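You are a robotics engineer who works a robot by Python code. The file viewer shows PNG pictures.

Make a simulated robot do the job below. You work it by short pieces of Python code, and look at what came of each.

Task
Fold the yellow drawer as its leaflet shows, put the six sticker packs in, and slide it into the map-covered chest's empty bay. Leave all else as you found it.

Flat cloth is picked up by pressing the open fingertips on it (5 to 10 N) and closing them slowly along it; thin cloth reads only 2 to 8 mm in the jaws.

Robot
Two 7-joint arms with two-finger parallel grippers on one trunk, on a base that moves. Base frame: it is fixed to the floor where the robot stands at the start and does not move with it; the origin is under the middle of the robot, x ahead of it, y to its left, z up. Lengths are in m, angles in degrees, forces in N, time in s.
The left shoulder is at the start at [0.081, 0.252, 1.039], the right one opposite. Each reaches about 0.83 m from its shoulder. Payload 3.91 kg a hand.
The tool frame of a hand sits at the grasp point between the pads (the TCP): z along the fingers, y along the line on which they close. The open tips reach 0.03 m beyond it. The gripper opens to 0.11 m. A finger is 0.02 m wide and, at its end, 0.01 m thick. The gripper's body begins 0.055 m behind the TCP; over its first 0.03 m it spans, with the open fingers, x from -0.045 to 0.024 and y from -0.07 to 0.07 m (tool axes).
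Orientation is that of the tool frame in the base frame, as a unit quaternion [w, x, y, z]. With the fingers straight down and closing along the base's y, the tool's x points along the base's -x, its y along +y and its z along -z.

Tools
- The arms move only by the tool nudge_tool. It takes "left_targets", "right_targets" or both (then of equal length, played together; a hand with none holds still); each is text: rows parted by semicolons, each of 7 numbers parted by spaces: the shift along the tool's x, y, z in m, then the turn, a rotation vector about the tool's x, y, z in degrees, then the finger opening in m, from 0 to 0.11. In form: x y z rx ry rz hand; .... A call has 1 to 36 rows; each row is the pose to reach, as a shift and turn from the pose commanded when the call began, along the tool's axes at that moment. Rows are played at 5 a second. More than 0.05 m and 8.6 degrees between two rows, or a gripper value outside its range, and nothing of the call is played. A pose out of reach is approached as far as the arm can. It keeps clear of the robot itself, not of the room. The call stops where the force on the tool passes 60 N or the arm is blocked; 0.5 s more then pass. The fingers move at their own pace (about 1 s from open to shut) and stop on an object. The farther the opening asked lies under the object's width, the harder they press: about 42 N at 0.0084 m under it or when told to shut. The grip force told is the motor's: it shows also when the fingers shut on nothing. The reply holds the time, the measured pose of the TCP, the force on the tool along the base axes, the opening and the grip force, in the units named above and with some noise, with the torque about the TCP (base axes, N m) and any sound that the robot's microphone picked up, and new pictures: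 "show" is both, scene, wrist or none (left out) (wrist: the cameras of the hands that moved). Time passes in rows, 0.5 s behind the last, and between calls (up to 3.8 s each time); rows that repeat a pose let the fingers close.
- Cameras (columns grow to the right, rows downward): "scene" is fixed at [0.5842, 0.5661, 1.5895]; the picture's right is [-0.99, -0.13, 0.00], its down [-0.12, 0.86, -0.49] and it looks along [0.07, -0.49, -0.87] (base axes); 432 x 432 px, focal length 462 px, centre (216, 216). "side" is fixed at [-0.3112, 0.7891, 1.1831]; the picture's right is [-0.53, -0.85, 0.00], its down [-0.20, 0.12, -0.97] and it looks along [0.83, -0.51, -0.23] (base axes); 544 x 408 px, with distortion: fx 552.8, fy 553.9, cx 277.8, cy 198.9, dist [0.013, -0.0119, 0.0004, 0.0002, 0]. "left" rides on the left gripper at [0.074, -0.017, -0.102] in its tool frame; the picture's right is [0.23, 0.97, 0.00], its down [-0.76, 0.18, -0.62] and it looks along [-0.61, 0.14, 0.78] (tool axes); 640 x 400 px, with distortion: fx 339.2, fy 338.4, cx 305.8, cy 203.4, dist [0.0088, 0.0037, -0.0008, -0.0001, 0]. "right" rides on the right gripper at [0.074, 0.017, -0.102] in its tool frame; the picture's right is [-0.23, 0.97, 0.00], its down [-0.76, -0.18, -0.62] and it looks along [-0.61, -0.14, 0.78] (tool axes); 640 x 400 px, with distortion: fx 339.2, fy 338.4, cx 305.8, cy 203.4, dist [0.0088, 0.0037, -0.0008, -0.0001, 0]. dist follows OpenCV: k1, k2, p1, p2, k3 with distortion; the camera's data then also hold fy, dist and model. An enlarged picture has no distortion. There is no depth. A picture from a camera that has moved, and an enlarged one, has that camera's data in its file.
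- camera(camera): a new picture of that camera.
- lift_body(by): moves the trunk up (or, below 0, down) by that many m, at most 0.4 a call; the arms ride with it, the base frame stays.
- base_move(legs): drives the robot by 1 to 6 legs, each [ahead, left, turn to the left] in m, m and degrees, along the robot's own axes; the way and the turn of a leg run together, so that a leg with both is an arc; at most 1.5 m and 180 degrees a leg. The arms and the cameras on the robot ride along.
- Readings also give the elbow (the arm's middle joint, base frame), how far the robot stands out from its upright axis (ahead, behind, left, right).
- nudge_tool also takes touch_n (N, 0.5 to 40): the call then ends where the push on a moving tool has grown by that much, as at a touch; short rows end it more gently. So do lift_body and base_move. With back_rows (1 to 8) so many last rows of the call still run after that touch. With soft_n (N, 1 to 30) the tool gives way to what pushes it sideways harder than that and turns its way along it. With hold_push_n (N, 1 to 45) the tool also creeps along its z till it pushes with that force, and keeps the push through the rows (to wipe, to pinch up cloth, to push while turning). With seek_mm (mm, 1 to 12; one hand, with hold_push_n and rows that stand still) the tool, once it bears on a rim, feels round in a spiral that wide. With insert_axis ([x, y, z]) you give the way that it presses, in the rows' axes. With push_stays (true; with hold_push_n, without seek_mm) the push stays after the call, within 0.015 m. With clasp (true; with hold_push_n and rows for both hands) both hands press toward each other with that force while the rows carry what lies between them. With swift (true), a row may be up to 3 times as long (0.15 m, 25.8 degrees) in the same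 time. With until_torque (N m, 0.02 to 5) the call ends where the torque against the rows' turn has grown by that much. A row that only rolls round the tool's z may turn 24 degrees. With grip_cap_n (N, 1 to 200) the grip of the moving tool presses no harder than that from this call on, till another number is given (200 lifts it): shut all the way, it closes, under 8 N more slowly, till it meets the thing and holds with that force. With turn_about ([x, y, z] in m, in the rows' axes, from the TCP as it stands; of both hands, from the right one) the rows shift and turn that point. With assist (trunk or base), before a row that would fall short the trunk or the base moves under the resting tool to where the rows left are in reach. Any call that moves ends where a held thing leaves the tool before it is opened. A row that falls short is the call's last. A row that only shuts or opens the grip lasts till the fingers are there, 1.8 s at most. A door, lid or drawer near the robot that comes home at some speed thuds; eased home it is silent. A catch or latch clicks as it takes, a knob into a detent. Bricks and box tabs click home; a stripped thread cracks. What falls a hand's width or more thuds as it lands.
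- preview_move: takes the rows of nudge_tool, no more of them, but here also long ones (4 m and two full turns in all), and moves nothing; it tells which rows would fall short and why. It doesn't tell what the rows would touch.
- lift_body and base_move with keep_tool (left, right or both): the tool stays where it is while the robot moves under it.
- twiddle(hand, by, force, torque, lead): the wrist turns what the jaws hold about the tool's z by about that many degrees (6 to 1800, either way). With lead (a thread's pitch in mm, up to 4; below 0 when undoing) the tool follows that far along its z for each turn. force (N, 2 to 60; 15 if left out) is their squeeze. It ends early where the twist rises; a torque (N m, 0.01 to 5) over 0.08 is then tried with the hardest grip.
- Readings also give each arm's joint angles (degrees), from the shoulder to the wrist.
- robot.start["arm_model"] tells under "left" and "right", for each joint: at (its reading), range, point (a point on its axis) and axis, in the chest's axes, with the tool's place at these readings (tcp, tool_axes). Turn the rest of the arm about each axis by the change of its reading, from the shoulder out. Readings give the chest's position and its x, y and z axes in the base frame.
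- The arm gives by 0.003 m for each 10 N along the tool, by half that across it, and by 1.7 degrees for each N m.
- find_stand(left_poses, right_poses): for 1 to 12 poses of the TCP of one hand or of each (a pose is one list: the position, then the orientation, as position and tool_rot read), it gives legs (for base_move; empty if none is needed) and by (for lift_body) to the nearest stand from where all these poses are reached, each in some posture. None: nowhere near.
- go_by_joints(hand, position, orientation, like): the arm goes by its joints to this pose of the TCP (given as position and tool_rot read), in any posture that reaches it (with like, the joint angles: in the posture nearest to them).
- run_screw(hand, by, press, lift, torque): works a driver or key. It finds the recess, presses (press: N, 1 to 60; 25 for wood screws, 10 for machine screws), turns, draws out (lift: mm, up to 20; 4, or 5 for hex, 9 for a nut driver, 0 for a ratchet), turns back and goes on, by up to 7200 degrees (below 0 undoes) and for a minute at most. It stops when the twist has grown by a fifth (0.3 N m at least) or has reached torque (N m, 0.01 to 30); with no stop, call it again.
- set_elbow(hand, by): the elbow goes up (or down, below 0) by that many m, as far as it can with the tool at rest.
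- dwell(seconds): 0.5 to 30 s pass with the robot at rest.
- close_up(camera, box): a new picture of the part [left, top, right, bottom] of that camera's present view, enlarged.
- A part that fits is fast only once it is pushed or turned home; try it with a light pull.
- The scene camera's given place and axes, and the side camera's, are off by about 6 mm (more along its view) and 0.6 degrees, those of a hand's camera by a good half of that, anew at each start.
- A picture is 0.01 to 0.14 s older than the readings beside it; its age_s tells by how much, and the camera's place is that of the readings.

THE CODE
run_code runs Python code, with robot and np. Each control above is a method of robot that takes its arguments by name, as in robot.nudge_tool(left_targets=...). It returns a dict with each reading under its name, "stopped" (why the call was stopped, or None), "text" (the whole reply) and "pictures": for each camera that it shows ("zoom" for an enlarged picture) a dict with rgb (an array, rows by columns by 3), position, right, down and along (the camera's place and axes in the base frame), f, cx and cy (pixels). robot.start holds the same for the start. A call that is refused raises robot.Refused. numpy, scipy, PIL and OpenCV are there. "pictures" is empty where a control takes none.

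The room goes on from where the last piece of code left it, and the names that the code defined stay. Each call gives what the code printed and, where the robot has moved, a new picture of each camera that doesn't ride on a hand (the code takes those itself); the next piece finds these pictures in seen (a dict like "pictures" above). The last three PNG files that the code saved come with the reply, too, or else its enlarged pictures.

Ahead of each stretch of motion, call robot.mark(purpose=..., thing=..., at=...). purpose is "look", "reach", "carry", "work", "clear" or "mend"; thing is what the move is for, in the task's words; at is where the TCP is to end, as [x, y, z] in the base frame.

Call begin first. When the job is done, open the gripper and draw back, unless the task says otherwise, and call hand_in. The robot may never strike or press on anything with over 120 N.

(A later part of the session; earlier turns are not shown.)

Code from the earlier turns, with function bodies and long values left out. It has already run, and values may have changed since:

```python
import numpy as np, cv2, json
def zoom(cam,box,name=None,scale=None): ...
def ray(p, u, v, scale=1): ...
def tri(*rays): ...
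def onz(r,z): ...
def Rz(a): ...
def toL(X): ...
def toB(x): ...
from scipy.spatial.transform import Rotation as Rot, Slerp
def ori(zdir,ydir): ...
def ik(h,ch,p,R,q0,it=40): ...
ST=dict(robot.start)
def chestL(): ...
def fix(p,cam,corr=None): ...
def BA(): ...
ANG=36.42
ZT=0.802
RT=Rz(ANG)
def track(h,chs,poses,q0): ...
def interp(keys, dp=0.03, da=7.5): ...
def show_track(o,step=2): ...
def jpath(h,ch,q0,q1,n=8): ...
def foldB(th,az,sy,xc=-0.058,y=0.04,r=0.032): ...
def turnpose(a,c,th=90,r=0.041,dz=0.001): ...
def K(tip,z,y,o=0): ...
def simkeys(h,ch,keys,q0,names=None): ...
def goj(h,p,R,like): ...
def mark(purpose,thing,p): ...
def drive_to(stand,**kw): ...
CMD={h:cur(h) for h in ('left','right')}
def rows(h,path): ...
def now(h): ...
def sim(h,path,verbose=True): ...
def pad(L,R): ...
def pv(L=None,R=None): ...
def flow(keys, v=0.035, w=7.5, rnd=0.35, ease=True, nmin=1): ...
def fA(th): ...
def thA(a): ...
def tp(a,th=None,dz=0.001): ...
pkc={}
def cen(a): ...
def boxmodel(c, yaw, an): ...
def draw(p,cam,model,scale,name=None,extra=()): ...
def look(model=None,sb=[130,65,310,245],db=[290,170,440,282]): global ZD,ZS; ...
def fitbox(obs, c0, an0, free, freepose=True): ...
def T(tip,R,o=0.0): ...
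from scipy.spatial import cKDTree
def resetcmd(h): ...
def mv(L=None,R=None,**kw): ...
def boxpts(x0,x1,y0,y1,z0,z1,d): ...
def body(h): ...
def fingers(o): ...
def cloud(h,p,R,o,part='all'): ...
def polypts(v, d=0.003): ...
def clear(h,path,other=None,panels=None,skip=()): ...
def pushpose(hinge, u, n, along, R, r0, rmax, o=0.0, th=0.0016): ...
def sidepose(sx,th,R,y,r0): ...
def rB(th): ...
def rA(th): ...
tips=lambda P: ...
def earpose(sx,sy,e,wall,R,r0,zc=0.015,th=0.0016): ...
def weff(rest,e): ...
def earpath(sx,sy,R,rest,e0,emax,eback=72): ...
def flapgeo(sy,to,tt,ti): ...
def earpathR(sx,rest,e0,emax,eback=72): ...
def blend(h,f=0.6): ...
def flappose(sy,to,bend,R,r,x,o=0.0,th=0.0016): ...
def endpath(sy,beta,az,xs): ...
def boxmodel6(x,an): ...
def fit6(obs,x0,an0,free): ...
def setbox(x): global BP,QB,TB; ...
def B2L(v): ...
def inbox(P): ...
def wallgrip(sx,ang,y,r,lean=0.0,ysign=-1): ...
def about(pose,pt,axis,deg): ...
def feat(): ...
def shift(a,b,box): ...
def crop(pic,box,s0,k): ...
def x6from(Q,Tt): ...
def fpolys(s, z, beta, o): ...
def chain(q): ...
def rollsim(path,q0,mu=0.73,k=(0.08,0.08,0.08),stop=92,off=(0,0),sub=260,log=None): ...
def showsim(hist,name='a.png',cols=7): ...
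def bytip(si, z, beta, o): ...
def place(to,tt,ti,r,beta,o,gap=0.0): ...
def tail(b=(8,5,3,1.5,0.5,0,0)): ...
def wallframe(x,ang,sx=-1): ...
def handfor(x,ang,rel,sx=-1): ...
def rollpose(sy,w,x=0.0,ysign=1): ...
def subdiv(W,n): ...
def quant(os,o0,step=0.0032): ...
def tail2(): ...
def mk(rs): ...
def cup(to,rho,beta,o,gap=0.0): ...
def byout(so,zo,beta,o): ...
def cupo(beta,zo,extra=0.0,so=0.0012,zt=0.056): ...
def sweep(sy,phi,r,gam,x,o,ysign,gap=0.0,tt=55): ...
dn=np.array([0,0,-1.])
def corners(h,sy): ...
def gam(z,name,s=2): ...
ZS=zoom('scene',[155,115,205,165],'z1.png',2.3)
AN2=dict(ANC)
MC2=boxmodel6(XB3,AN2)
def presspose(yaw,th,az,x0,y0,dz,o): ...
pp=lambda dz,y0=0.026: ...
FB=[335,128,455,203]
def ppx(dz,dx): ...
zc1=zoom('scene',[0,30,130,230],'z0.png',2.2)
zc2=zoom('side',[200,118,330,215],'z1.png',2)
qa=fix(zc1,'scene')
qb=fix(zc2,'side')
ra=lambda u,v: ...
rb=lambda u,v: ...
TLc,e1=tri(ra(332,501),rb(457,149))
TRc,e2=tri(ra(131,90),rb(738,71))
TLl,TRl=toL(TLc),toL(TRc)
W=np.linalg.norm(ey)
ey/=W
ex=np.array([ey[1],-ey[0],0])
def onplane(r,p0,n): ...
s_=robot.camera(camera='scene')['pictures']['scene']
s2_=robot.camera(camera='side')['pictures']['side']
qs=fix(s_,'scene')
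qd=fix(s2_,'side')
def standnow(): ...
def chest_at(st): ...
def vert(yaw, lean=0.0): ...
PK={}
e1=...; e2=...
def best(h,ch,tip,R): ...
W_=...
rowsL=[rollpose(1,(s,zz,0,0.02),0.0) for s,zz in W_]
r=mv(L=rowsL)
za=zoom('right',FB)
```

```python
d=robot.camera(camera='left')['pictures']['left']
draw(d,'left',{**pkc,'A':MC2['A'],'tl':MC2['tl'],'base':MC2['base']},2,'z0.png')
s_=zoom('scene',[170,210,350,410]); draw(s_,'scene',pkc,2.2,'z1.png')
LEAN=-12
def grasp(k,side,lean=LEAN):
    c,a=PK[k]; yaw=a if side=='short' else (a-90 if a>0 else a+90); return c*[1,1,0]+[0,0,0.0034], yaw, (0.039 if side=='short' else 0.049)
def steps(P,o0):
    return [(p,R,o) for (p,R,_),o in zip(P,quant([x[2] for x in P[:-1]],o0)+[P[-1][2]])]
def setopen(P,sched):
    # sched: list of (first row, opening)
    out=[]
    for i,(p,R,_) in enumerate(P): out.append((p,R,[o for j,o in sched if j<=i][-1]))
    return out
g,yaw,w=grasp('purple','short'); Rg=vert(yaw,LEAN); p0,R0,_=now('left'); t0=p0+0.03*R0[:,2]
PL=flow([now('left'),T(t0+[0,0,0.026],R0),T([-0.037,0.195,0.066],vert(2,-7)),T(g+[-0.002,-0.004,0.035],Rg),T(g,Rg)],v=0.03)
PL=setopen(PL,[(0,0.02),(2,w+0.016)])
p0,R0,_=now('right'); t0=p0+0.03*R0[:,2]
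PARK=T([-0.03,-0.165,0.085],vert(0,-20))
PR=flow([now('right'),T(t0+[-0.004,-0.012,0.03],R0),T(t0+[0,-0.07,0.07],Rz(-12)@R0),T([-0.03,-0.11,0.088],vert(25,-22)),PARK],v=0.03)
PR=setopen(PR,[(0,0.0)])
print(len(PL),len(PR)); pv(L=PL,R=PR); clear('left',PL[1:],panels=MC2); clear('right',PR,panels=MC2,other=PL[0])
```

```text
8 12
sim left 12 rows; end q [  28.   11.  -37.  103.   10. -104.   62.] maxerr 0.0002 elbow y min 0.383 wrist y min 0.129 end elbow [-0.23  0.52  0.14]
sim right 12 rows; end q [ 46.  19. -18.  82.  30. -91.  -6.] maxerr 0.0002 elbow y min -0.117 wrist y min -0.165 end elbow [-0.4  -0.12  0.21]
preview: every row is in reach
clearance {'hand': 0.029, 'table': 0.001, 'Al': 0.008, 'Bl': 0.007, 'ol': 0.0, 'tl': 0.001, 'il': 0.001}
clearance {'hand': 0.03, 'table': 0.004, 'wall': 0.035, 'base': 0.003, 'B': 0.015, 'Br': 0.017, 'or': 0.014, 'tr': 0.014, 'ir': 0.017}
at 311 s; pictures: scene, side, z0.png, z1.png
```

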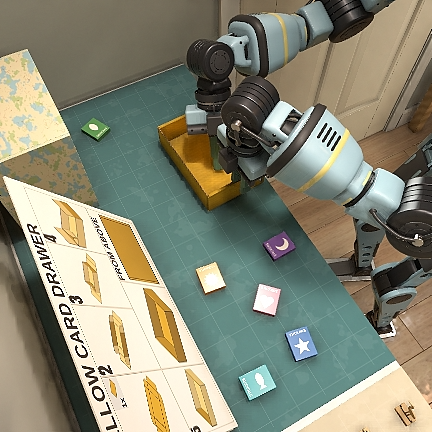

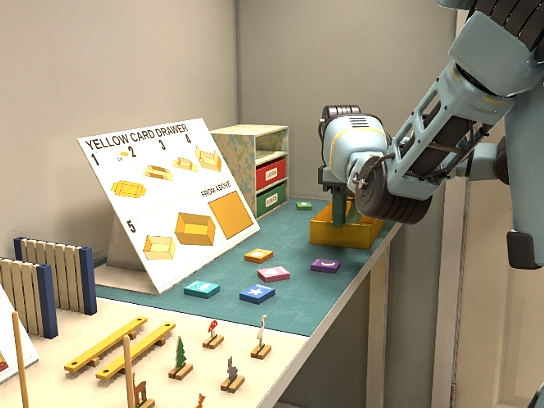

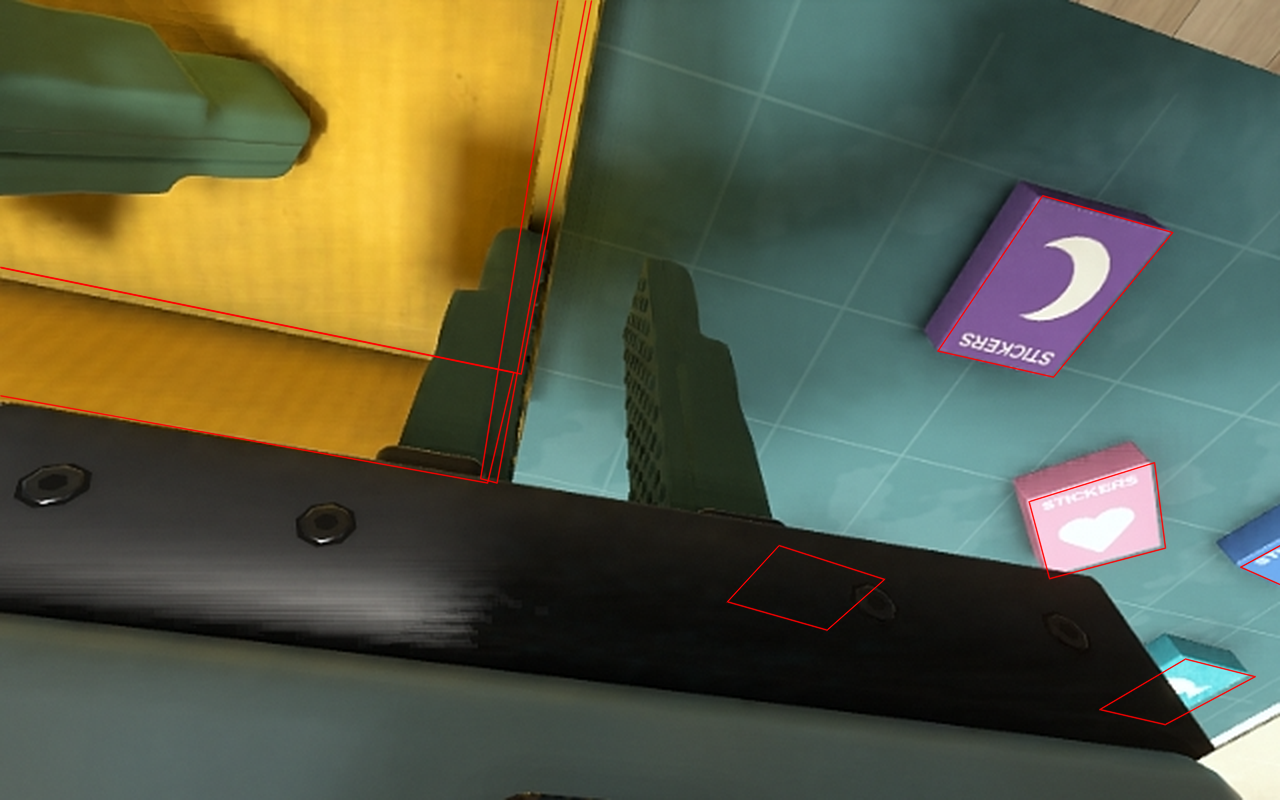

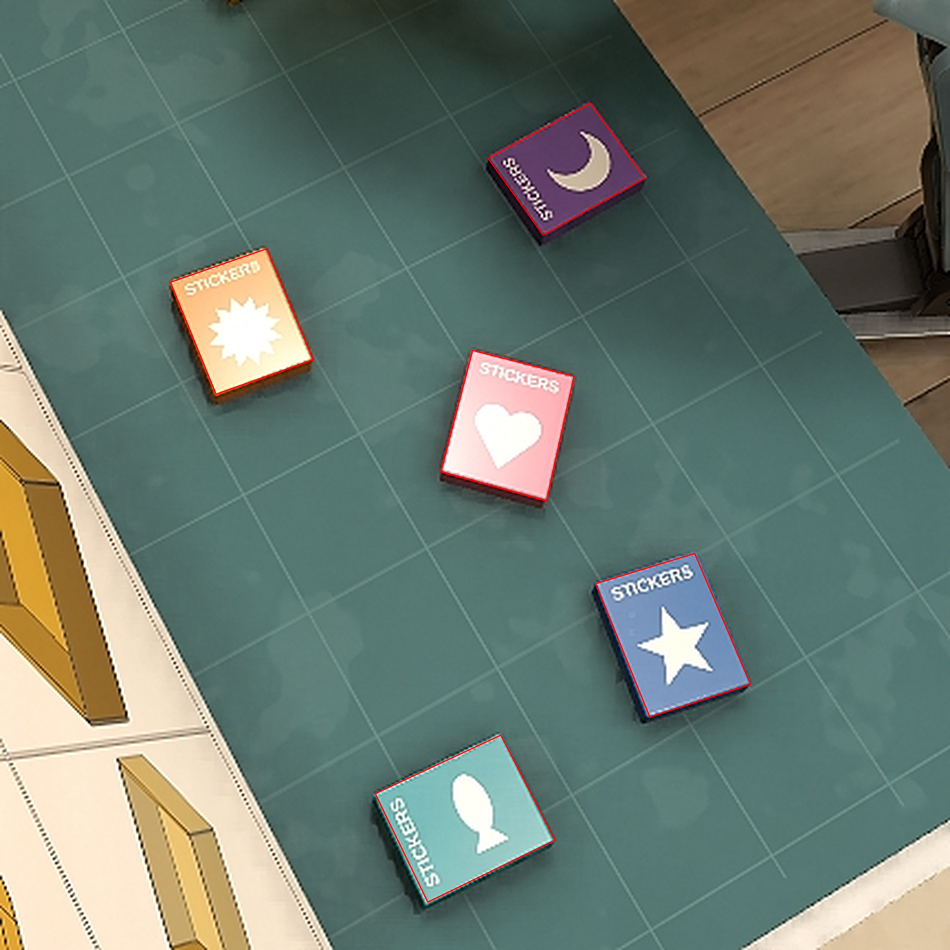

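```python
p0,R0,_=now('left'); t0=p0+0.03*R0[:,2]
PL=flow([now('left'),T(t0+[0,0,0.027],R0),T([-0.037,0.195,0.068],vert(2,-7)),T(g+[-0.002,-0.003,0.035],Rg),T(g,Rg)],v=0.03,nmin=len(PR))
PL=setopen(PL,[(0,0.02),(3,w+0.016)]); PL.append((PL[-1][0],PL[-1][1],0.0))
mark('reach','the purple sticker pack',PL[-1][0])
r=mv(L=PL,R=PR,grip_cap_n=12)
d=robot.camera(camera='left')['pictures']['left']; draw(d,'left',{},1.5,'z0.png')
look(MC2)
```

```text
left off by [ 0.3 -0.6 -1.6] mm 0.15 deg
right off by [-1.2  1.6 -1.1] mm 0.28 deg
t 315.4 stopped: None
left tcp [-0.0471  0.2568  0.0311] tip [-0.0409  0.257   0.0017] z [ 0.206  0.004 -0.979] y [-0.026  1.    -0.001] 
    F [-0.6  0.3  3.4] T [0.04 0.03 0.07] open 0.0394 grip 11.2 elbow [-0.225  0.518  0.137] q [28.1, 11.2, -37.3, 103.5, 9.4, -104.7, 61.8]
right tcp [-0.0414 -0.1634  0.1121] tip [-0.0311 -0.1635  0.0839] z [ 0.345 -0.003 -0.939] y [-0.     1.    -0.004] 
    F [-0.4 -0.8  0.2] T [ 0.   -0.03 -0.02] open 0.0 grip 32.5 elbow [-0.399 -0.117  0.2  ] q [45.3, 19.7, -18.3, 83.9, 30.3, -91.7, -5.5]
  | left joints allow a turn about the tool's z of: [300.0, -70.0]
  | right joints allow a turn about the tool's z of: [180.0, -190.0]
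at 315 s; pictures: scene, side, z0.png, z1.png, z2.png
```

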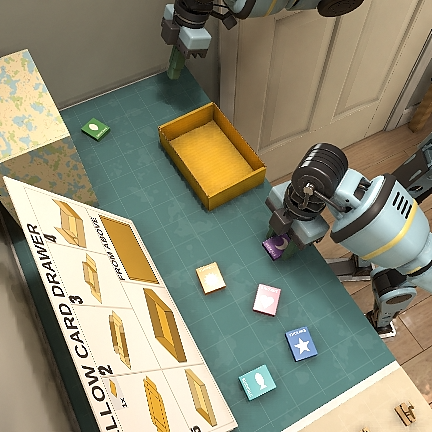

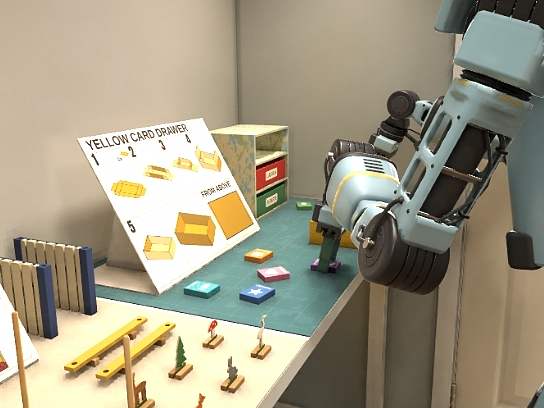

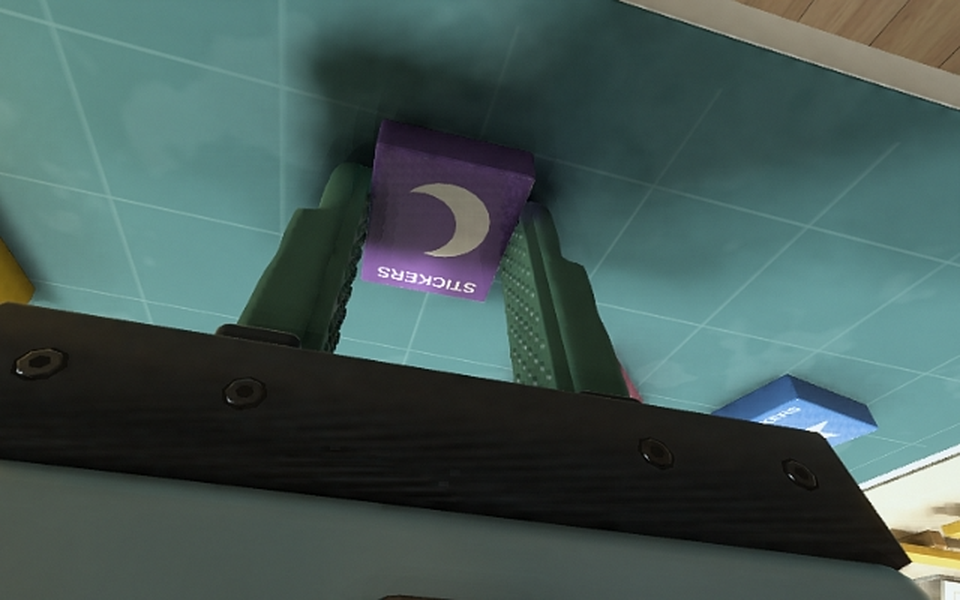

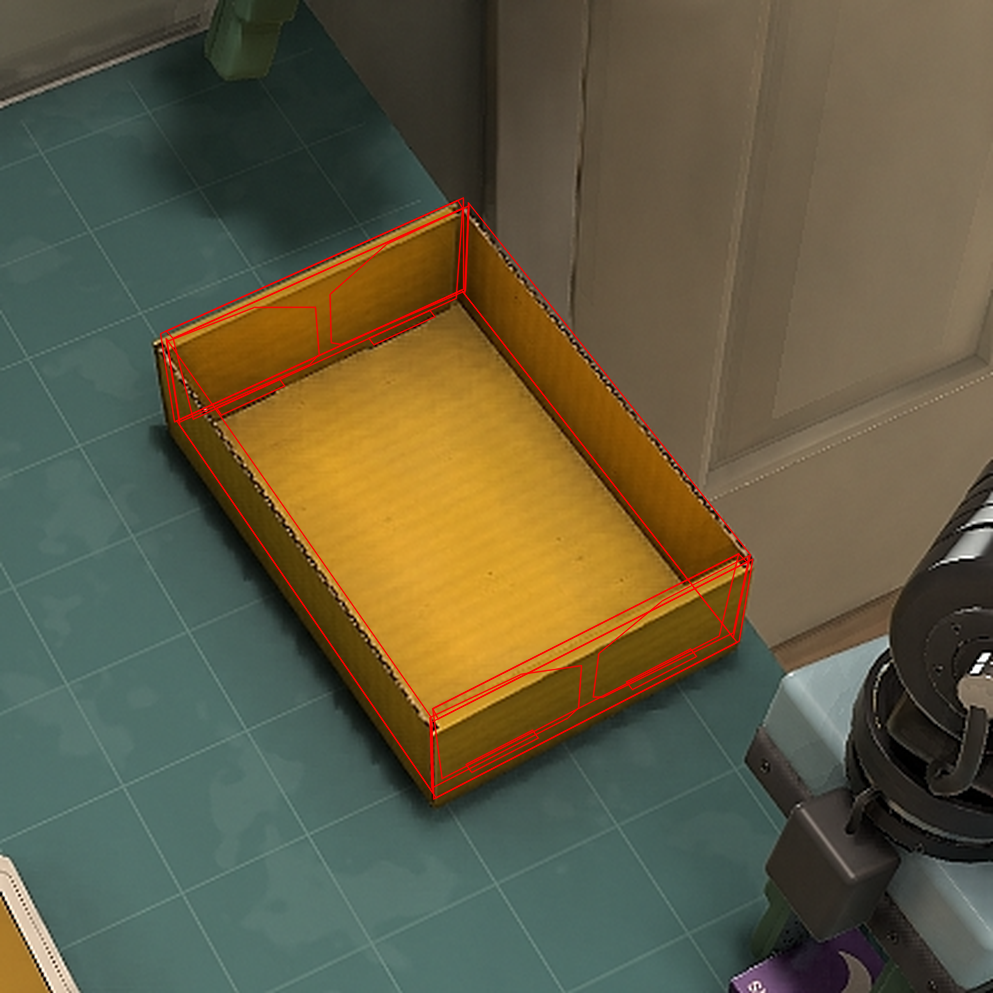

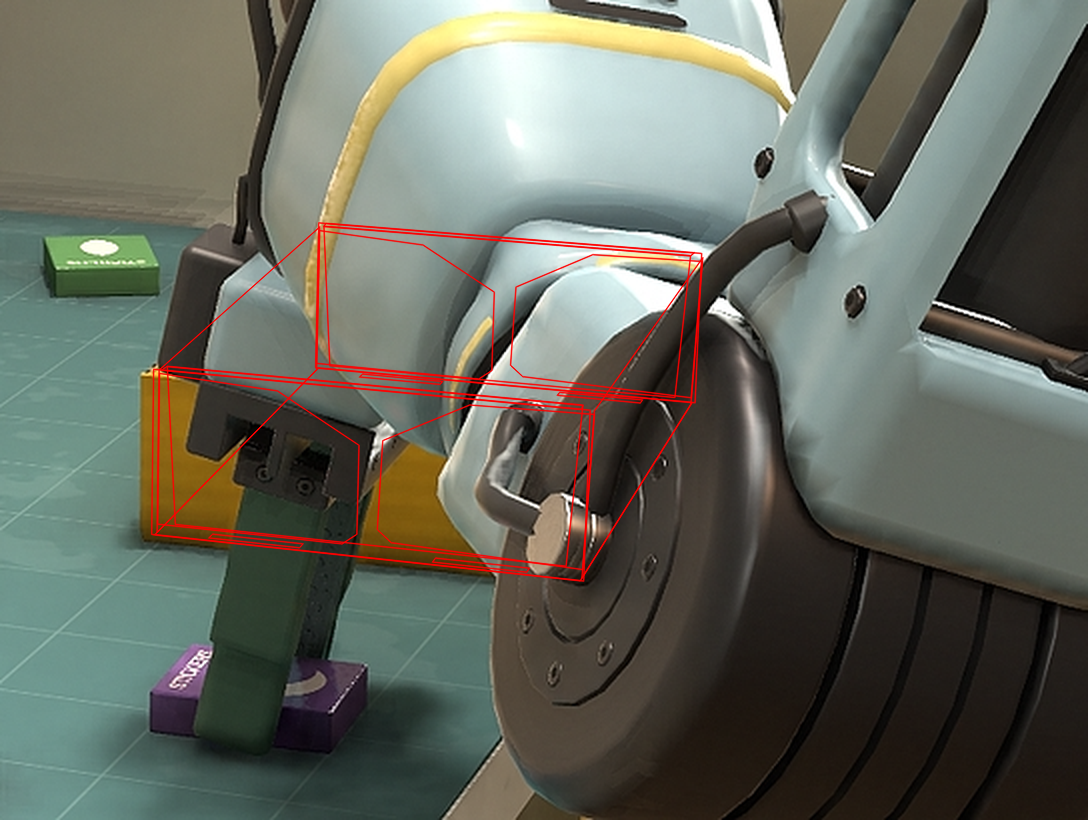

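```python
q=fix(ZS,'scene')
top={'FR':(155,345),'NR':(462,204),'NL':(750,565),'FL':(434,733)}
Pt={k:toL(onz(ray(q,*uv,2.3),ZT+0.0535)) for k,uv in top.items()}
for k in Pt: print(k,Pt[k].round(4))
c=np.mean(list(Pt.values()),0); e=(Pt['FL']-Pt['FR']+Pt['NL']-Pt['NR'])/2; e2=(Pt['FL']-Pt['NL']+Pt['FR']-Pt['NR'])/2
print(c,np.degrees(np.arctan2(-e[0],e[1])),np.degrees(np.arctan2(e2[1],e2[0])),np.linalg.norm(e),np.linalg.norm(e2))
XB4=np.array([c[0],c[1],np.degrees(np.arctan2(-e[0],e[1])),-0.0004,0,0]); setbox(XB4); MC2=boxmodel6(XB4,AN2)
z=zoom('scene',[152,95,224,167]); gam(z,'z0.png',2.4)
dR=robot.camera(camera='right')['pictures']['right']; draw(dR,'right',{'g':pkc['green'],'b':MC2['base'],'A':MC2['A']},1.8,'z1.png')
```

```text
FR [ 0.0479 -0.0769  0.0535]
NR [-0.0873 -0.0834  0.0535]
NL [-0.0947  0.1167  0.0535]
FL [0.0375 0.1243 0.0535]
[-0.0241  0.0202  0.0535] 2.5278427521925617 3.0167817574740945 0.200808145409545 0.13384614779000342
at 315 s; pictures: z0.png, z1.png
```

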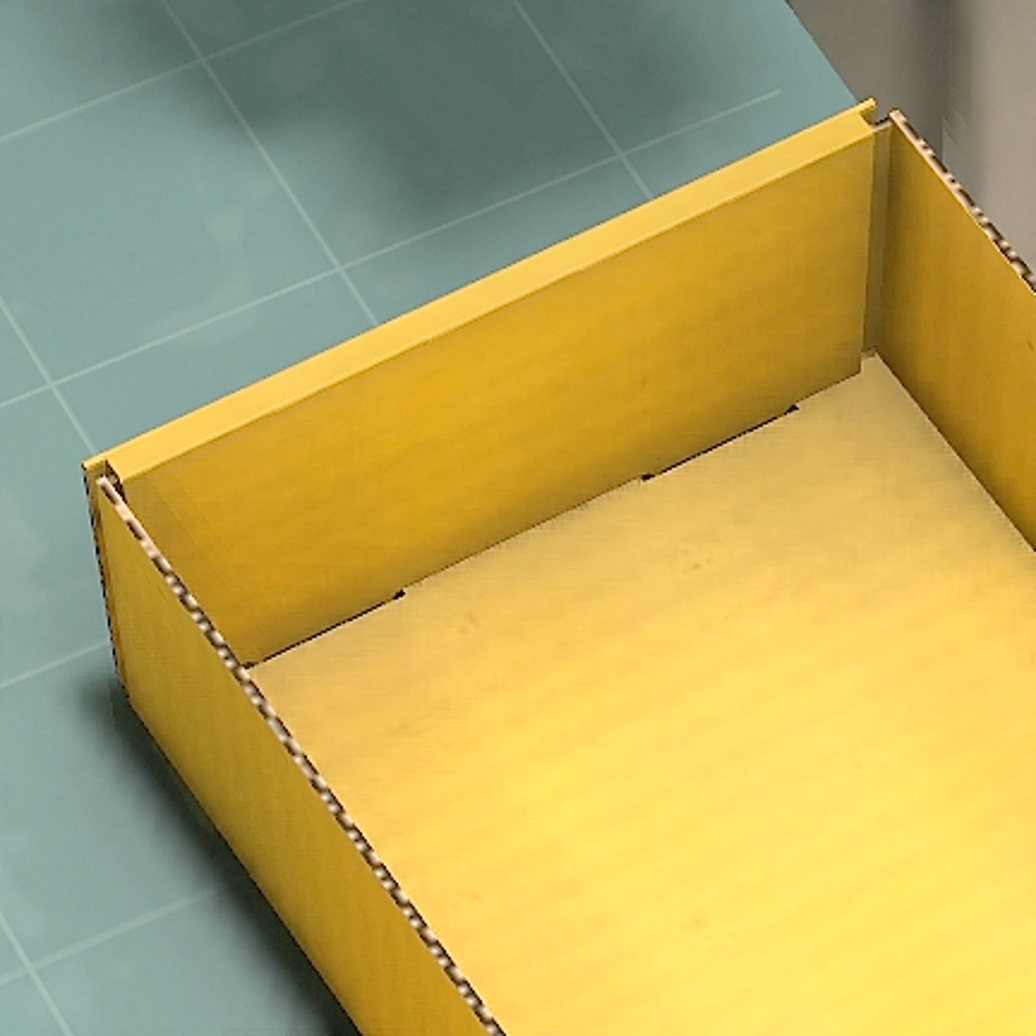

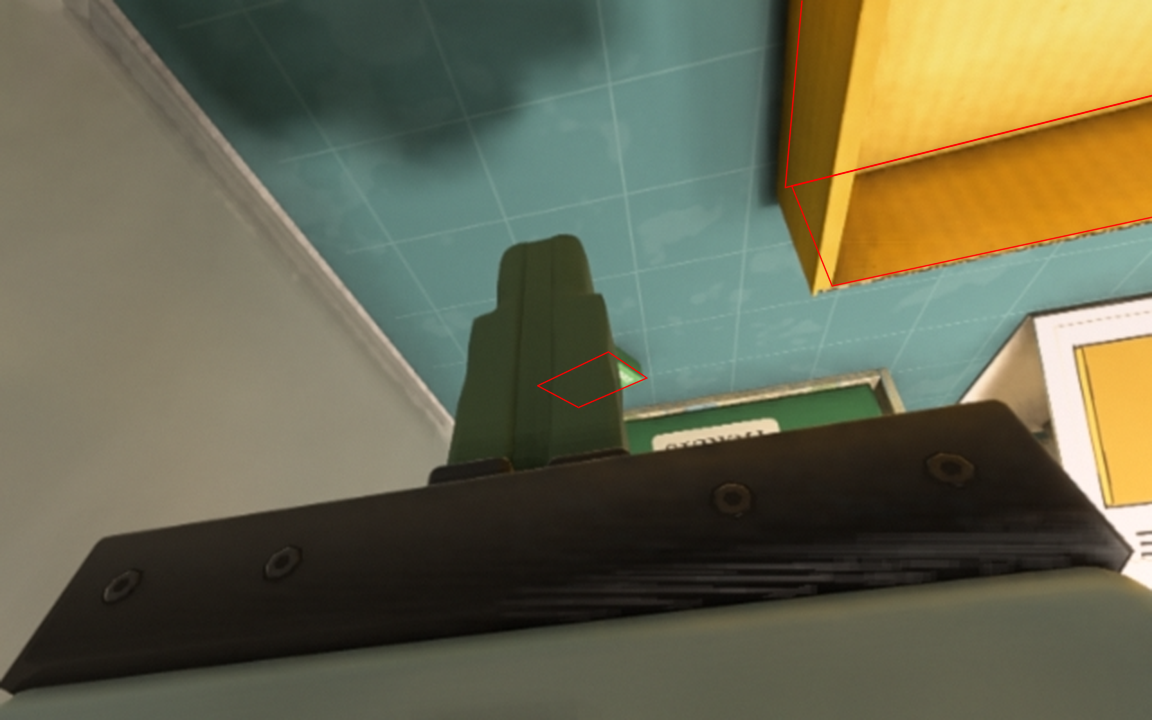

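```python
XB4[1]=0.0193; XB4[2]=2.7; setbox(XB4); MC2=boxmodel6(XB4,AN2); BY=XB4[2]
WALLS={k:v for k,v in MC2.items() if k in('A','B','il','ir','ol','or','tl','tr')}
def carrypath(bx,by,ztip,w,H=0.074,v=0.036):
    p0,R0,_=now('left'); t0=p0+0.03*R0[:,2]; Rp=vert(BY,LEAN); e=B2L([bx,by,0]); e[2]=ztip
    over=B2L([bx*0.5+0.5*inbox(t0)[0]*0.4,0.135,0]); over[2]=H
    d=over-t0; d[2]=0; d/=np.linalg.norm(d)
    f=min(1,max(0,1-0.04/np.linalg.norm((over-t0)[:2])))
    k=[now('left'),T(t0+[0,0,0.02]+0.003*d,R0),T(np.r_[(t0+0.05*d)[:2],0.052],Slerp([0,1],Rot.from_matrix([R0,Rp]))(0.25).as_matrix()),T(over,Rp),
       T(np.r_[e[:2],H]+[-0.003,0.006 if by>0.03 else 0.02,0]*np.array([1,0 if by>0.03 else 1,1]),Rp),T(e+[-0.001,0,0.04],Rp),T(e+[0,0,0.008],Rp)]
    P=flow(k,v=v,rnd=0.3); P=[(p,R,0.0) for p,R,o in P]+[T(e+[0,0,0.002],Rp,0.0),T(e,Rp,0.0),T(e,Rp,w+0.008)]
    return P
def packclear(P,half):
    p0,R0,_=now('left'); t0=p0+0.03*R0[:,2]; yaw0=np.arctan2(-R0[0,1],R0[1,1]); g_=np.linspace(-1,1,9)
    C=np.array([[a*half[0],b*half[1],0] for a in g_ for b in g_])@Rz(np.degrees(yaw0)).T+[t0[0],t0[1],0]; Cl=(C-p0)@R0
    t=cKDTree(np.vstack([polypts(v) for v in WALLS.values()])); m=min(t.query(Cl@R.T+p)[0].min() for p,R,o in interp([now('left')]+P,0.005,3)); print('pack to walls',round(m,4)); return m
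P=carrypath(0.027,-0.013,0.0042,0.0394); print(len(P)); ok=pv(L=P); c_=clear('left',P,panels=WALLS); m=packclear(P,(0.0245,0.0197))
if ok and m>0.006 and min(v for k,v in c_.items() if k!='table')>0.004:
    mark('carry','the purple sticker pack, into the yellow drawer',P[-1][0]); r=mv(L=P)
    d=robot.camera(camera='left')['pictures']['left']; draw(d,'left',{},1.5,'z0.png')
```

```text
14
sim left 14 rows; end q [ 76. -23. -90.  22.  60. -68.  76.] maxerr 0.0052 elbow y min 0.274 wrist y min 0.006 end elbow [-0.17  0.27  0.32]
preview: left hand would fall short: row 10, 11, 12, 13, 14 (row 10: the arm would meet the robot's body; short by 0.021 m and 0.0 degrees; the last pose is in reach with the trunk moved by -0.1 m; with assist the robot looks for a place from which the rows are in reach)
clearance {'hand': 0.031, 'table': 0.002, 'A': 0.029, 'ol': 0.018, 'tl': 0.018, 'il': 0.018}
pack to walls 0.014
at 315 s; pictures: scene, side
```

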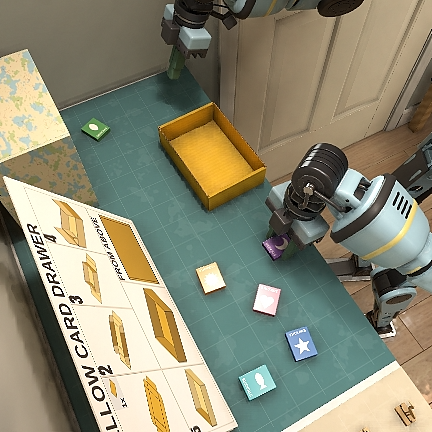

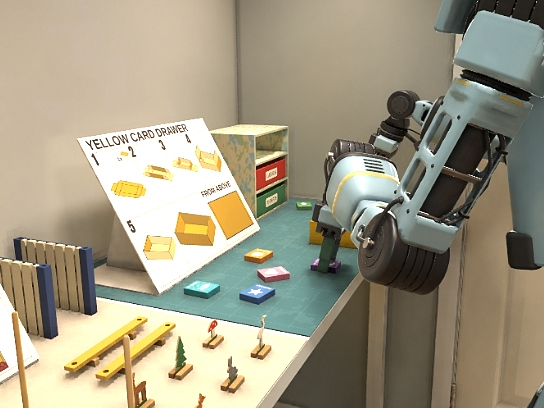

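```python
print(robot.start.get('stands out'))
def solve_seq(h,ch,poses):
    keys=[now(h)]; s=standnow(); return None
def ride(h,st,pose=None):
    s=standnow(); p,R,o=pose or now(h); M=Rz(st[2]-s[2]); return (M@(p-[s[0],s[1],0])+[st[0],st[1],0],M@R,o)
def evalst(st,verbose=False):
    ch=chest_at(st); out={}
    S=lambda bx,by,z: np.r_[B2L([bx,by,0])[:2],z]
    Ls=[T(S(0.027,-0.013,0.074),vert(BY,LEAN)),T(S(0.027,-0.013,0.004),vert(BY,LEAN)),T(S(-0.026,-0.013,0.074),vert(BY,LEAN)),T(S(-0.026,-0.013,0.004),vert(BY,LEAN)),T(S(-0.026,0.135,0.074),vert(BY,LEAN)),
        T(PK['teal'][0],vert(-4,LEAN)),T(PK['blue'][0],vert(-11,LEAN)),T(PK['blue'][0]+[0,-0.05,0.05],vert(-11,LEAN))]
    Rs=[T([0.152,-0.165,0.05],vert(-63,-33)),T([0.152,-0.165,0.006],vert(-63,-33)),T(S(0,-0.056,0.075),vert(-87,-33)),T(S(0,-0.056,0.008),vert(-87,-33)),T(S(-0.066,0,0.07),vert(-87,-15)),T(S(-0.066,0,0.02),vert(-87,-15)),T([0.03,-0.08,0.175],vert(-90,-15)),T([0.185,-0.106,0.172],vert(-90,-15))]
    for h,Q in (('left',Ls),('right',Rs)):
        path=interp([ride(h,st)]+Q,0.05,15); o=track(h,[ch]*len(path),[(p,R) for p,R,_ in path],ST[h+'_joint angles']); q=np.array([x[0] for x in o]); el=np.array([x[2][3] for x in o])
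        out[h]=dict(err=round(max(x[1] for x in o),4),q2min=int(q[:,1].min()),q4min=int(q[:,3].min()),q6min=int(q[:,5].min()),q7=(int(q[:,6].min()),int(q[:,6].max())),ely=(round(el[:,1].min(),2),round(el[:,1].max(),2)),elz=round(el[:,2].min(),2))
    return out
for st in [(-0.40,0.22,-20),(-0.38,0.22,-20),(-0.38,0.22,-14),(-0.38,0.25,-18),(-0.36,0.24,-18),(-0.40,0.19,-15),(-0.38,0.19,-20),(-0.36,0.21,-22)]:
    e=evalst(st); print(st,'\n   L',{k:(tuple(map(float,v)) if isinstance(v,tuple) else float(v)) for k,v in e['left'].items()},'\n   R',{k:(tuple(map(float,v)) if isinstance(v,tuple) else float(v)) for k,v in e['right'].items()},ride('right',st)[0].round(3))
```

```text
[0.52, 0.316, 0.489, 0.494]
(-0.4, 0.22, -20) 
   L {'err': 0.0002, 'q2min': -16.0, 'q4min': 68.0, 'q6min': -115.0, 'q7': (54.0, 96.0), 'ely': (0.28, 0.71), 'elz': 0.14} 
   R {'err': 0.0274, 'q2min': -23.0, 'q4min': 26.0, 'q6min': -115.0, 'q7': (7.0, 88.0), 'ely': (-0.17, 0.09), 'elz': 0.14} [ 0.045 -0.222  0.113]
(-0.38, 0.22, -20) 
   L {'err': 0.0002, 'q2min': -17.0, 'q4min': 71.0, 'q6min': -114.0, 'q7': (58.0, 99.0), 'ely': (0.28, 0.72), 'elz': 0.14} 
   R {'err': 0.0337, 'q2min': -23.0, 'q4min': 19.0, 'q6min': -115.0, 'q7': (7.0, 85.0), 'ely': (-0.17, 0.1), 'elz': 0.14} [ 0.065 -0.222  0.113]
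(-0.38, 0.22, -14) 
   L {'err': 0.0001, 'q2min': -21.0, 'q4min': 64.0, 'q6min': -115.0, 'q7': (53.0, 96.0), 'ely': (0.28, 0.71), 'elz': 0.14} 
   R {'err': 0.0349, 'q2min': -23.0, 'q4min': 44.0, 'q6min': -115.0, 'q7': (8.0, 83.0), 'ely': (-0.16, 0.1), 'elz': 0.13} [ 0.108 -0.173  0.113]
(-0.38, 0.25, -18) 
   L {'err': 0.0001, 'q2min': -22.0, 'q4min': 59.0, 'q6min': -115.0, 'q7': (60.0, 100.0), 'ely': (0.29, 0.73), 'elz': 0.14} 
   R {'err': 0.0262, 'q2min': -23.0, 'q4min': 29.0, 'q6min': -115.0, 'q7': (7.0, 83.0), 'ely': (-0.14, 0.13), 'elz': 0.13} [ 0.08  -0.176  0.113]
(-0.36, 0.24, -18) 
   L {'err': 0.0003, 'q2min': -22.0, 'q4min': 66.0, 'q6min': -115.0, 'q7': (-2.0, 76.0), 'ely': (0.29, 0.51), 'elz': 0.11} 
   R {'err': 0.0343, 'q2min': -23.0, 'q4min': 45.0, 'q6min': -115.0, 'q7': (7.0, 81.0), 'ely': (-0.15, 0.12), 'elz': 0.13} [ 0.1   -0.186  0.113]
(-0.4, 0.19, -15) 
   L {'err': 0.0002, 'q2min': -15.0, 'q4min': 71.0, 'q6min': -115.0, 'q7': (46.0, 90.0), 'ely': (0.28, 0.69), 'elz': 0.14} 
   R {'err': 0.0365, 'q2min': -23.0, 'q4min': 23.0, 'q6min': -115.0, 'q7': (8.0, 87.0), 'ely': (-0.19, 0.07), 'elz': 0.14} [ 0.081 -0.212  0.113]
(-0.38, 0.19, -20) 
   L {'err': 0.0001, 'q2min': -11.0, 'q4min': 79.0, 'q6min': -115.0, 'q7': (56.0, 99.0), 'ely': (0.28, 0.7), 'elz': 0.14} 
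   R {'err': 0.0406, 'q2min': -23.0, 'q4min': 20.0, 'q6min': -115.0, 'q7': (8.0, 87.0), 'ely': (-0.19, 0.07), 'elz': 0.14} [ 0.065 -0.252  0.113]
(-0.36, 0.21, -22) 
   L {'err': 0.0002, 'q2min': -20.0, 'q4min': 79.0, 'q6min': -115.0, 'q7': (0.0, 74.0), 'ely': (0.27, 0.49), 'elz': 0.11} 
   R {'err': 0.0406, 'q2min': -23.0, 'q4min': 34.0, 'q6min': -115.0, 'q7': (8.0, 84.0), 'ely': (-0.18, 0.1), 'elz': 0.14} [ 0.069 -0.247  0.113]
at 315 s; pictures: none, as the robot has not moved
```

```python
def carrypath(bx,by,ztip,w,yaw=None,H=0.074,v=0.036):
    p0,R0,_=now('left'); t0=p0+0.03*R0[:,2]; Rp=vert(BY if yaw is None else yaw,LEAN); e=B2L([bx,by,0]); e[2]=ztip
    sl=lambda f: Slerp([0,1],Rot.from_matrix([R0,Rp]))(f).as_matrix()
    ab=np.r_[e[:2],H]; d=ab-t0; d[2]=0; D=np.linalg.norm(d); d/=D
    k=[now('left'),T(t0+[0,0,0.02]+0.003*d,R0),T(np.r_[(t0+0.04*d)[:2],0.055],sl(0.15)),T(np.r_[(t0+0.075*d)[:2],H],sl(0.075/D+0.05)),T(ab,Rp),T(np.r_[e[:2],0.045],Rp),T(e+[0,0,0.008],Rp)]
    P=flow(k,v=v,w=8,rnd=0.3); P=[(p,R,0.0) for p,R,o in P]+[T(e+[0,0,0.002],Rp,0.0),T(e,Rp,0.0),T(e,Rp,w+0.008)]
    return P
for by in (-0.03,-0.022,-0.014):
    P=carrypath(0.004,by,0.0042,0.0394,yaw=BY-90); print(by,len(P)); ok=pv(L=P)
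    if ok: break
c_=clear('left',P,panels=WALLS); m=packclear(P,(0.0245,0.0197))
if ok and m>0.006 and min(v for k,v in c_.items() if k!='table')>0.004:
    mark('carry','the purple sticker pack, into the yellow drawer',P[-1][0]); r=mv(L=P)
    d=robot.camera(camera='left')['pictures']['left']; draw(d,'left',{},1.5,'z0.png')
```

```text
-0.03 18
sim left 18 rows; end q [ 66. -19. -53.  30.  39. -71. -24.] maxerr 0.0002 elbow y min 0.298 wrist y min 0.035 end elbow [-0.17  0.3   0.29]
preview: every row is in reach
clearance {'hand': 0.058, 'table': 0.002, 'A': 0.023, 'B': 0.03, 'ol': 0.018, 'tl': 0.018, 'il': 0.018}
pack to walls 0.0169
left off by [ 2.4  0.4 -0.1] mm 0.55 deg
t 320.3 stopped: None
left tcp [-0.0167 -0.0039  0.0334] tip [-0.0163 -0.0103  0.0041] z [ 0.01  -0.216 -0.976] y [ 0.999  0.052 -0.001] 
    F [0.4 0.4 1.7] T [ 0.05 -0.03 -0.03] open 0.0477 grip 0.0 elbow [-0.15   0.304  0.303] q [70.7, -16.7, -71.9, 30.1, 57.3, -66.3, -20.2]
  | left joints allow a turn about the tool's z of: [150.0, -50.0]
at 320 s; pictures: scene, side, z0.png
```

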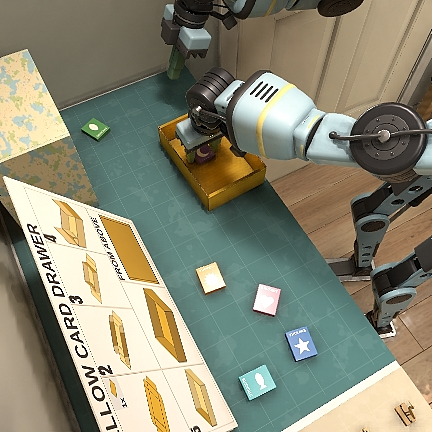

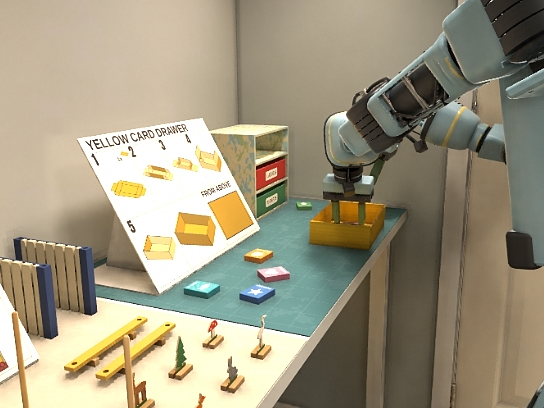

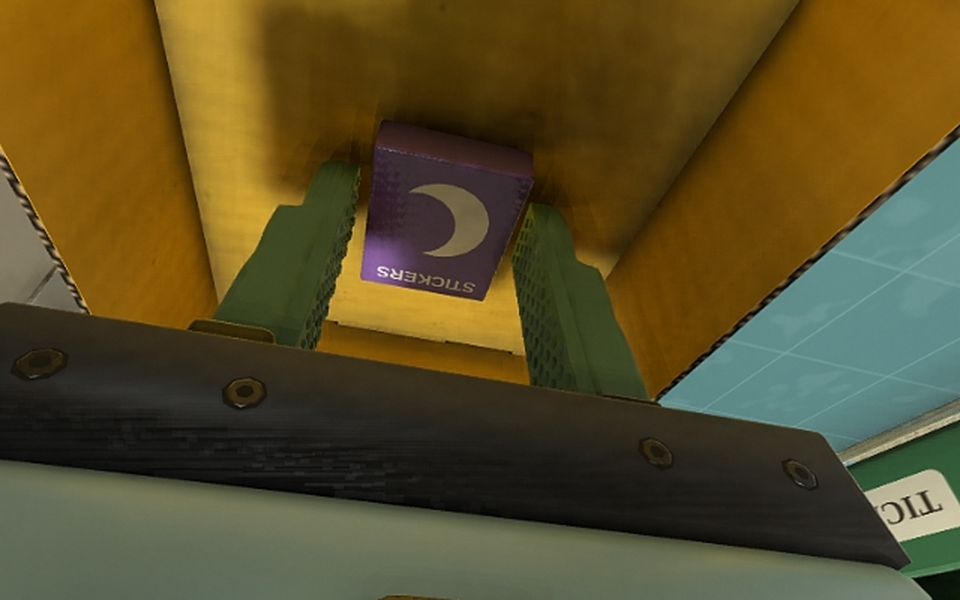

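```python
def grasp2(k,side):
    c,a=PK[k]; yaw=a if side=='short' else a+90
    while yaw>-20: yaw-=180
    return c*[1,1,0]+[0,0,0.0044], yaw, (0.0394 if side=='short' else 0.049)
def reachpath(k,side,H=0.070,v=0.04):
    g,yaw,w=grasp2(k,side); Rg=vert(yaw,LEAN); p0,R0,o0=now('left'); t0=p0+0.03*R0[:,2]
    sl=lambda f: Slerp([0,1],Rot.from_matrix([R0,Rg]))(f).as_matrix()
    d=g-t0; d[2]=0; D=np.linalg.norm(d); d/=D
    k=[now('left'),T(np.r_[t0[:2],max(0.04,t0[2]+0.015)],R0),T(np.r_[(t0+0.012*d)[:2],H+0.004],R0),T(np.r_[(g-0.08*d)[:2],H],sl(0.85)),T(np.r_[(g-0.006*d)[:2],0.036],Rg),T(g+[0,0,0.004],Rg)]
    P=flow(k,v=v,w=8,rnd=0.3)+[T(g,Rg)]; P=setopen(P,[(0,o0),(3,w+0.016)]); return P+[T(g,Rg,0.0)],w
P,w=reachpath('orange','short'); print(len(P)); ok=pv(L=P); c_=clear('left',P,panels=WALLS)
if ok and min(v for k,v in c_.items() if k!='table')>0.004:
    mark('reach','the orange sticker pack',P[-1][0]); r=mv(L=P)
    d=robot.camera(camera='left')['pictures']['left']; draw(d,'left',{},1.5,'z0.png')
```

```text
13
sim left 13 rows; end q [ 65.  27. -67.  67.  67. -73. -42.] maxerr 0.0002 elbow y min 0.312 wrist y min 0.035 end elbow [-0.07  0.54  0.28]
preview: every row is in reach
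clearance {'hand': 0.064, 'table': 0.002, 'A': 0.018, 'ol': 0.016, 'tl': 0.016, 'il': 0.016}
left off by [-1.7  2.  -2.9] mm 0.65 deg
t 324.5 stopped: None
left tcp [0.1022 0.2604 0.0308] tip [0.1014 0.254  0.0015] z [-0.028 -0.213 -0.977] y [ 0.992 -0.128 -0.001] 
    F [ 0.3 -0.1  3.2] T [-0.    0.01  0.02] open 0.0395 grip 10.5 elbow [-0.074  0.542  0.275] q [65.1, 27.3, -67.9, 67.2, 68.1, -72.2, -41.3]
  | left joints allow a turn about the tool's z of: [130.0, -250.0]
at 325 s; pictures: scene, side, z0.png
```

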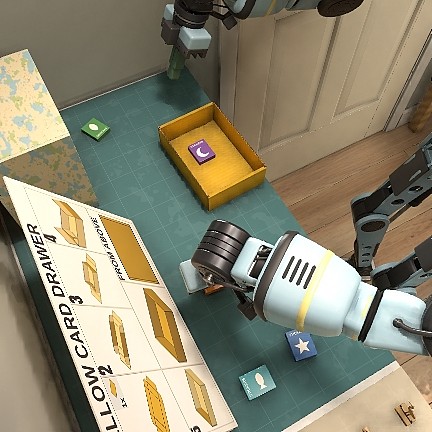

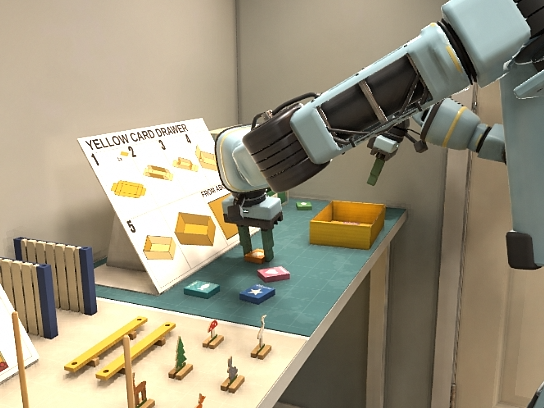

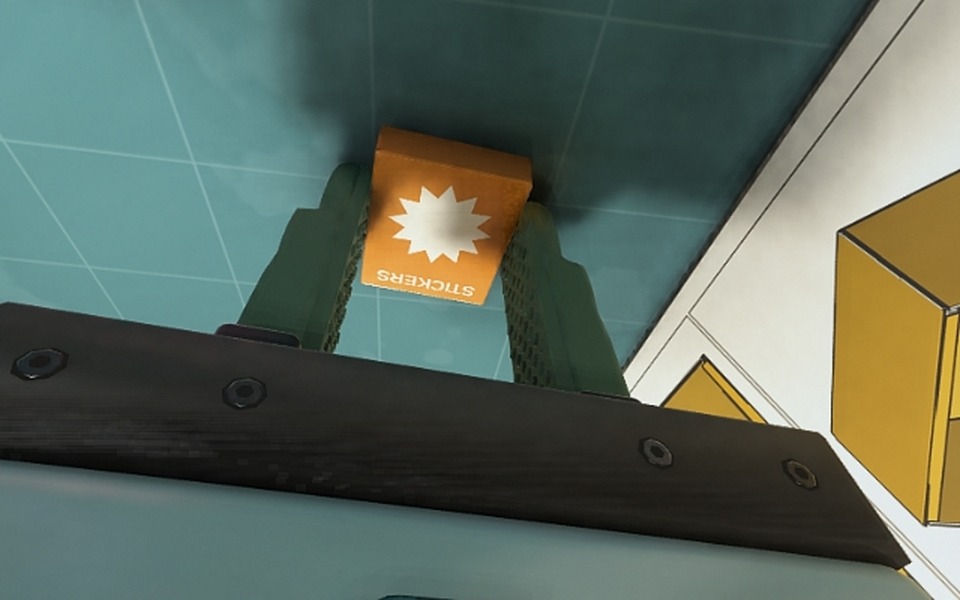

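```python
def findpack(pic,cam,hue,zt,roi=None):
    hsv=cv2.cvtColor(pic['rgb'],cv2.COLOR_RGB2HSV); m=((hsv[...,0]>=hue[0])&(hsv[...,0]<=hue[1])&(hsv[...,1]>60)).astype(np.uint8)
    n,lab,st_,ce=cv2.connectedComponentsWithStats(m); i=1+np.argmax(st_[1:,4]); vv,uu=np.nonzero(lab==i); q=fix(pic,cam)
    Pp=np.array([inbox(toL(onz(ray(q,u,v),ZT+zt))) for u,v in zip(uu[::3],vv[::3])]); return Pp.min(0).round(4),Pp.max(0).round(4)
zs_=zoom('scene',[150,95,275,220]); print('purple',findpack(zs_,'scene',(125,160),0.0125))
P=carrypath(0.004,0.0675,0.0042,0.0394,yaw=BY-90); ok=pv(L=P); c_=clear('left',P,panels=WALLS); m=packclear(P,(0.0245,0.0197))
if ok and m>0.0035 and min(v for k,v in c_.items() if k!='table')>0.004:
    mark('carry','the orange sticker pack, into the yellow drawer',P[-1][0]); r=mv(L=P)
    d=robot.camera(camera='left')['pictures']['left']; draw(d,'left',{},1.5,'z0.png')
```

```text
purple (array([-0.0136, -0.0534,  0.0129]), array([ 0.0253, -0.0043,  0.0129]))
sim left 13 rows; end q [ 65.   7. -74.  69.  55. -74.  -7.] maxerr 0.0001 elbow y min 0.430 wrist y min 0.133 end elbow [-0.1   0.43  0.26]
preview: every row is in reach
clearance {'hand': 0.155, 'table': 0.002, 'A': 0.023, 'ol': 0.012, 'tl': 0.008, 'il': 0.008}
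pack to walls 0.004
left off by [ 0.2 -1.1 -0.4] mm 0.46 deg
t 327.4 stopped: None
left tcp [-0.0234  0.0921  0.0331] tip [-0.0232  0.0856  0.0038] z [ 0.007 -0.215 -0.977] y [ 0.999  0.047 -0.003] 
    F [-2.5  1.   6.9] T [ 0.08 -0.01 -0.01] open 0.047 grip 0.0 elbow [-0.101  0.43   0.258] q [65.0, 7.4, -74.8, 69.4, 55.5, -73.6, -6.9]
  | left joints allow a turn about the tool's z of: [170.0, -200.0]
at 327 s; pictures: scene, side, z0.png
```

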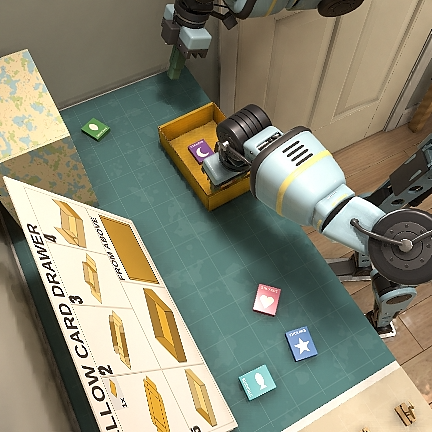

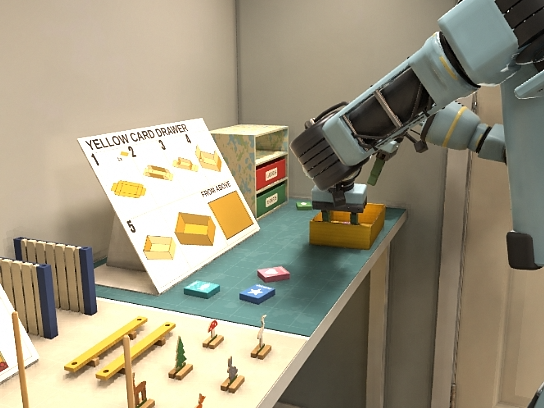

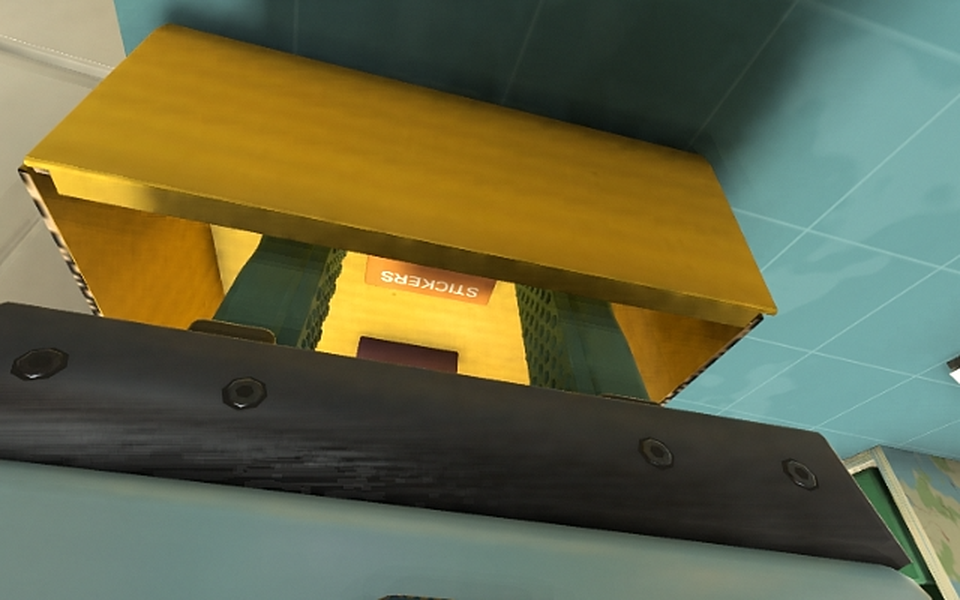

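```python
def grasp2(k,side):
    c,a=PK[k]; yaw=a if side=='short' else a+90
    while yaw>-20: yaw-=180
    return c*[1,1,0]+[0,0,0.0062], yaw, (0.0394 if side=='short' else 0.049)
qs=fix(seen['scene'],'scene'); qd=fix(seen['side'],'side')
for nm,uv in dict(mushroom=(213,322),stork=(264,315),rabbit=(231,357),tree=(181,337),fence=(90,250),peg=(127,336),peg2=(14,313)).items():
    foot={'mushroom':(213,343),'stork':(261,353),'rabbit':(232,385),'tree':(181,372),'fence':(90,312),'peg':(133,440),'peg2':(28,440)}[nm]
    F_=toL(onz(ray(qd,*foot),ZT)); o_,d_=ray(qd,*uv); t_=np.linalg.norm((toB(F_)-o_)[:2])/np.linalg.norm(d_[:2]); print(nm,F_.round(3),'top',round((o_+d_*t_)[2]-ZT,3))
P,w=reachpath('blue','short'); print(len(P)); ok=pv(L=P); c_=clear('left',P,panels=WALLS)
C=cloud('left',*P[-1]); print('lowest beyond y 0.52:',C[C[:,1]>0.52][:,2].min())
if ok and min(v for k,v in c_.items() if k!='table')>0.004 and C[C[:,1]>0.52][:,2].min()>0.085:
    mark('reach','the blue sticker pack',P[-1][0]); r=mv(L=P)
    d=robot.camera(camera='left')['pictures']['left']; draw(d,'left',{},1.5,'z0.png')
```

```text
mushroom [0.019 0.603 0.   ] top 0.032
stork [-0.056  0.603  0.   ] top 0.056
rabbit [-0.055  0.688  0.   ] top 0.038
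tree [0.02  0.686 0.   ] top 0.049
fence [0.252 0.585 0.   ] top 0.104
peg [-0.005  0.82   0.   ] top 0.119
peg2 [0.098 0.861 0.   ] top 0.144
14
sim left 14 rows; end q [ 54.  60. -68. 100.  72. -66. -42.] maxerr 0.0000 elbow y min 0.433 wrist y min 0.133 end elbow [-0.13  0.72  0.31]
preview: every row is in reach
clearance {'hand': 0.159, 'table': 0.004, 'A': 0.023, 'ol': 0.012, 'tl': 0.009, 'il': 0.009}
lowest beyond y 0.52: 0.10488933904521111
left off by [-0.9  1.  -2. ] mm 0.59 deg
t 332.4 stopped: None
left tcp [0.0258 0.4382 0.0335] tip [0.0246 0.4318 0.0042] z [-0.039 -0.213 -0.976] y [ 0.981 -0.192  0.003] 
    F [ 0.3  0.2 -0.4] T [-0.   -0.02 -0.01] open 0.0394 grip 9.2 elbow [-0.13   0.72   0.312] q [52.8, 59.9, -67.8, 100.5, 72.4, -65.1, -42.4]
  | left joints allow a turn about the tool's z of: [130.0, -220.0]
at 332 s; pictures: scene, side, z0.png
```

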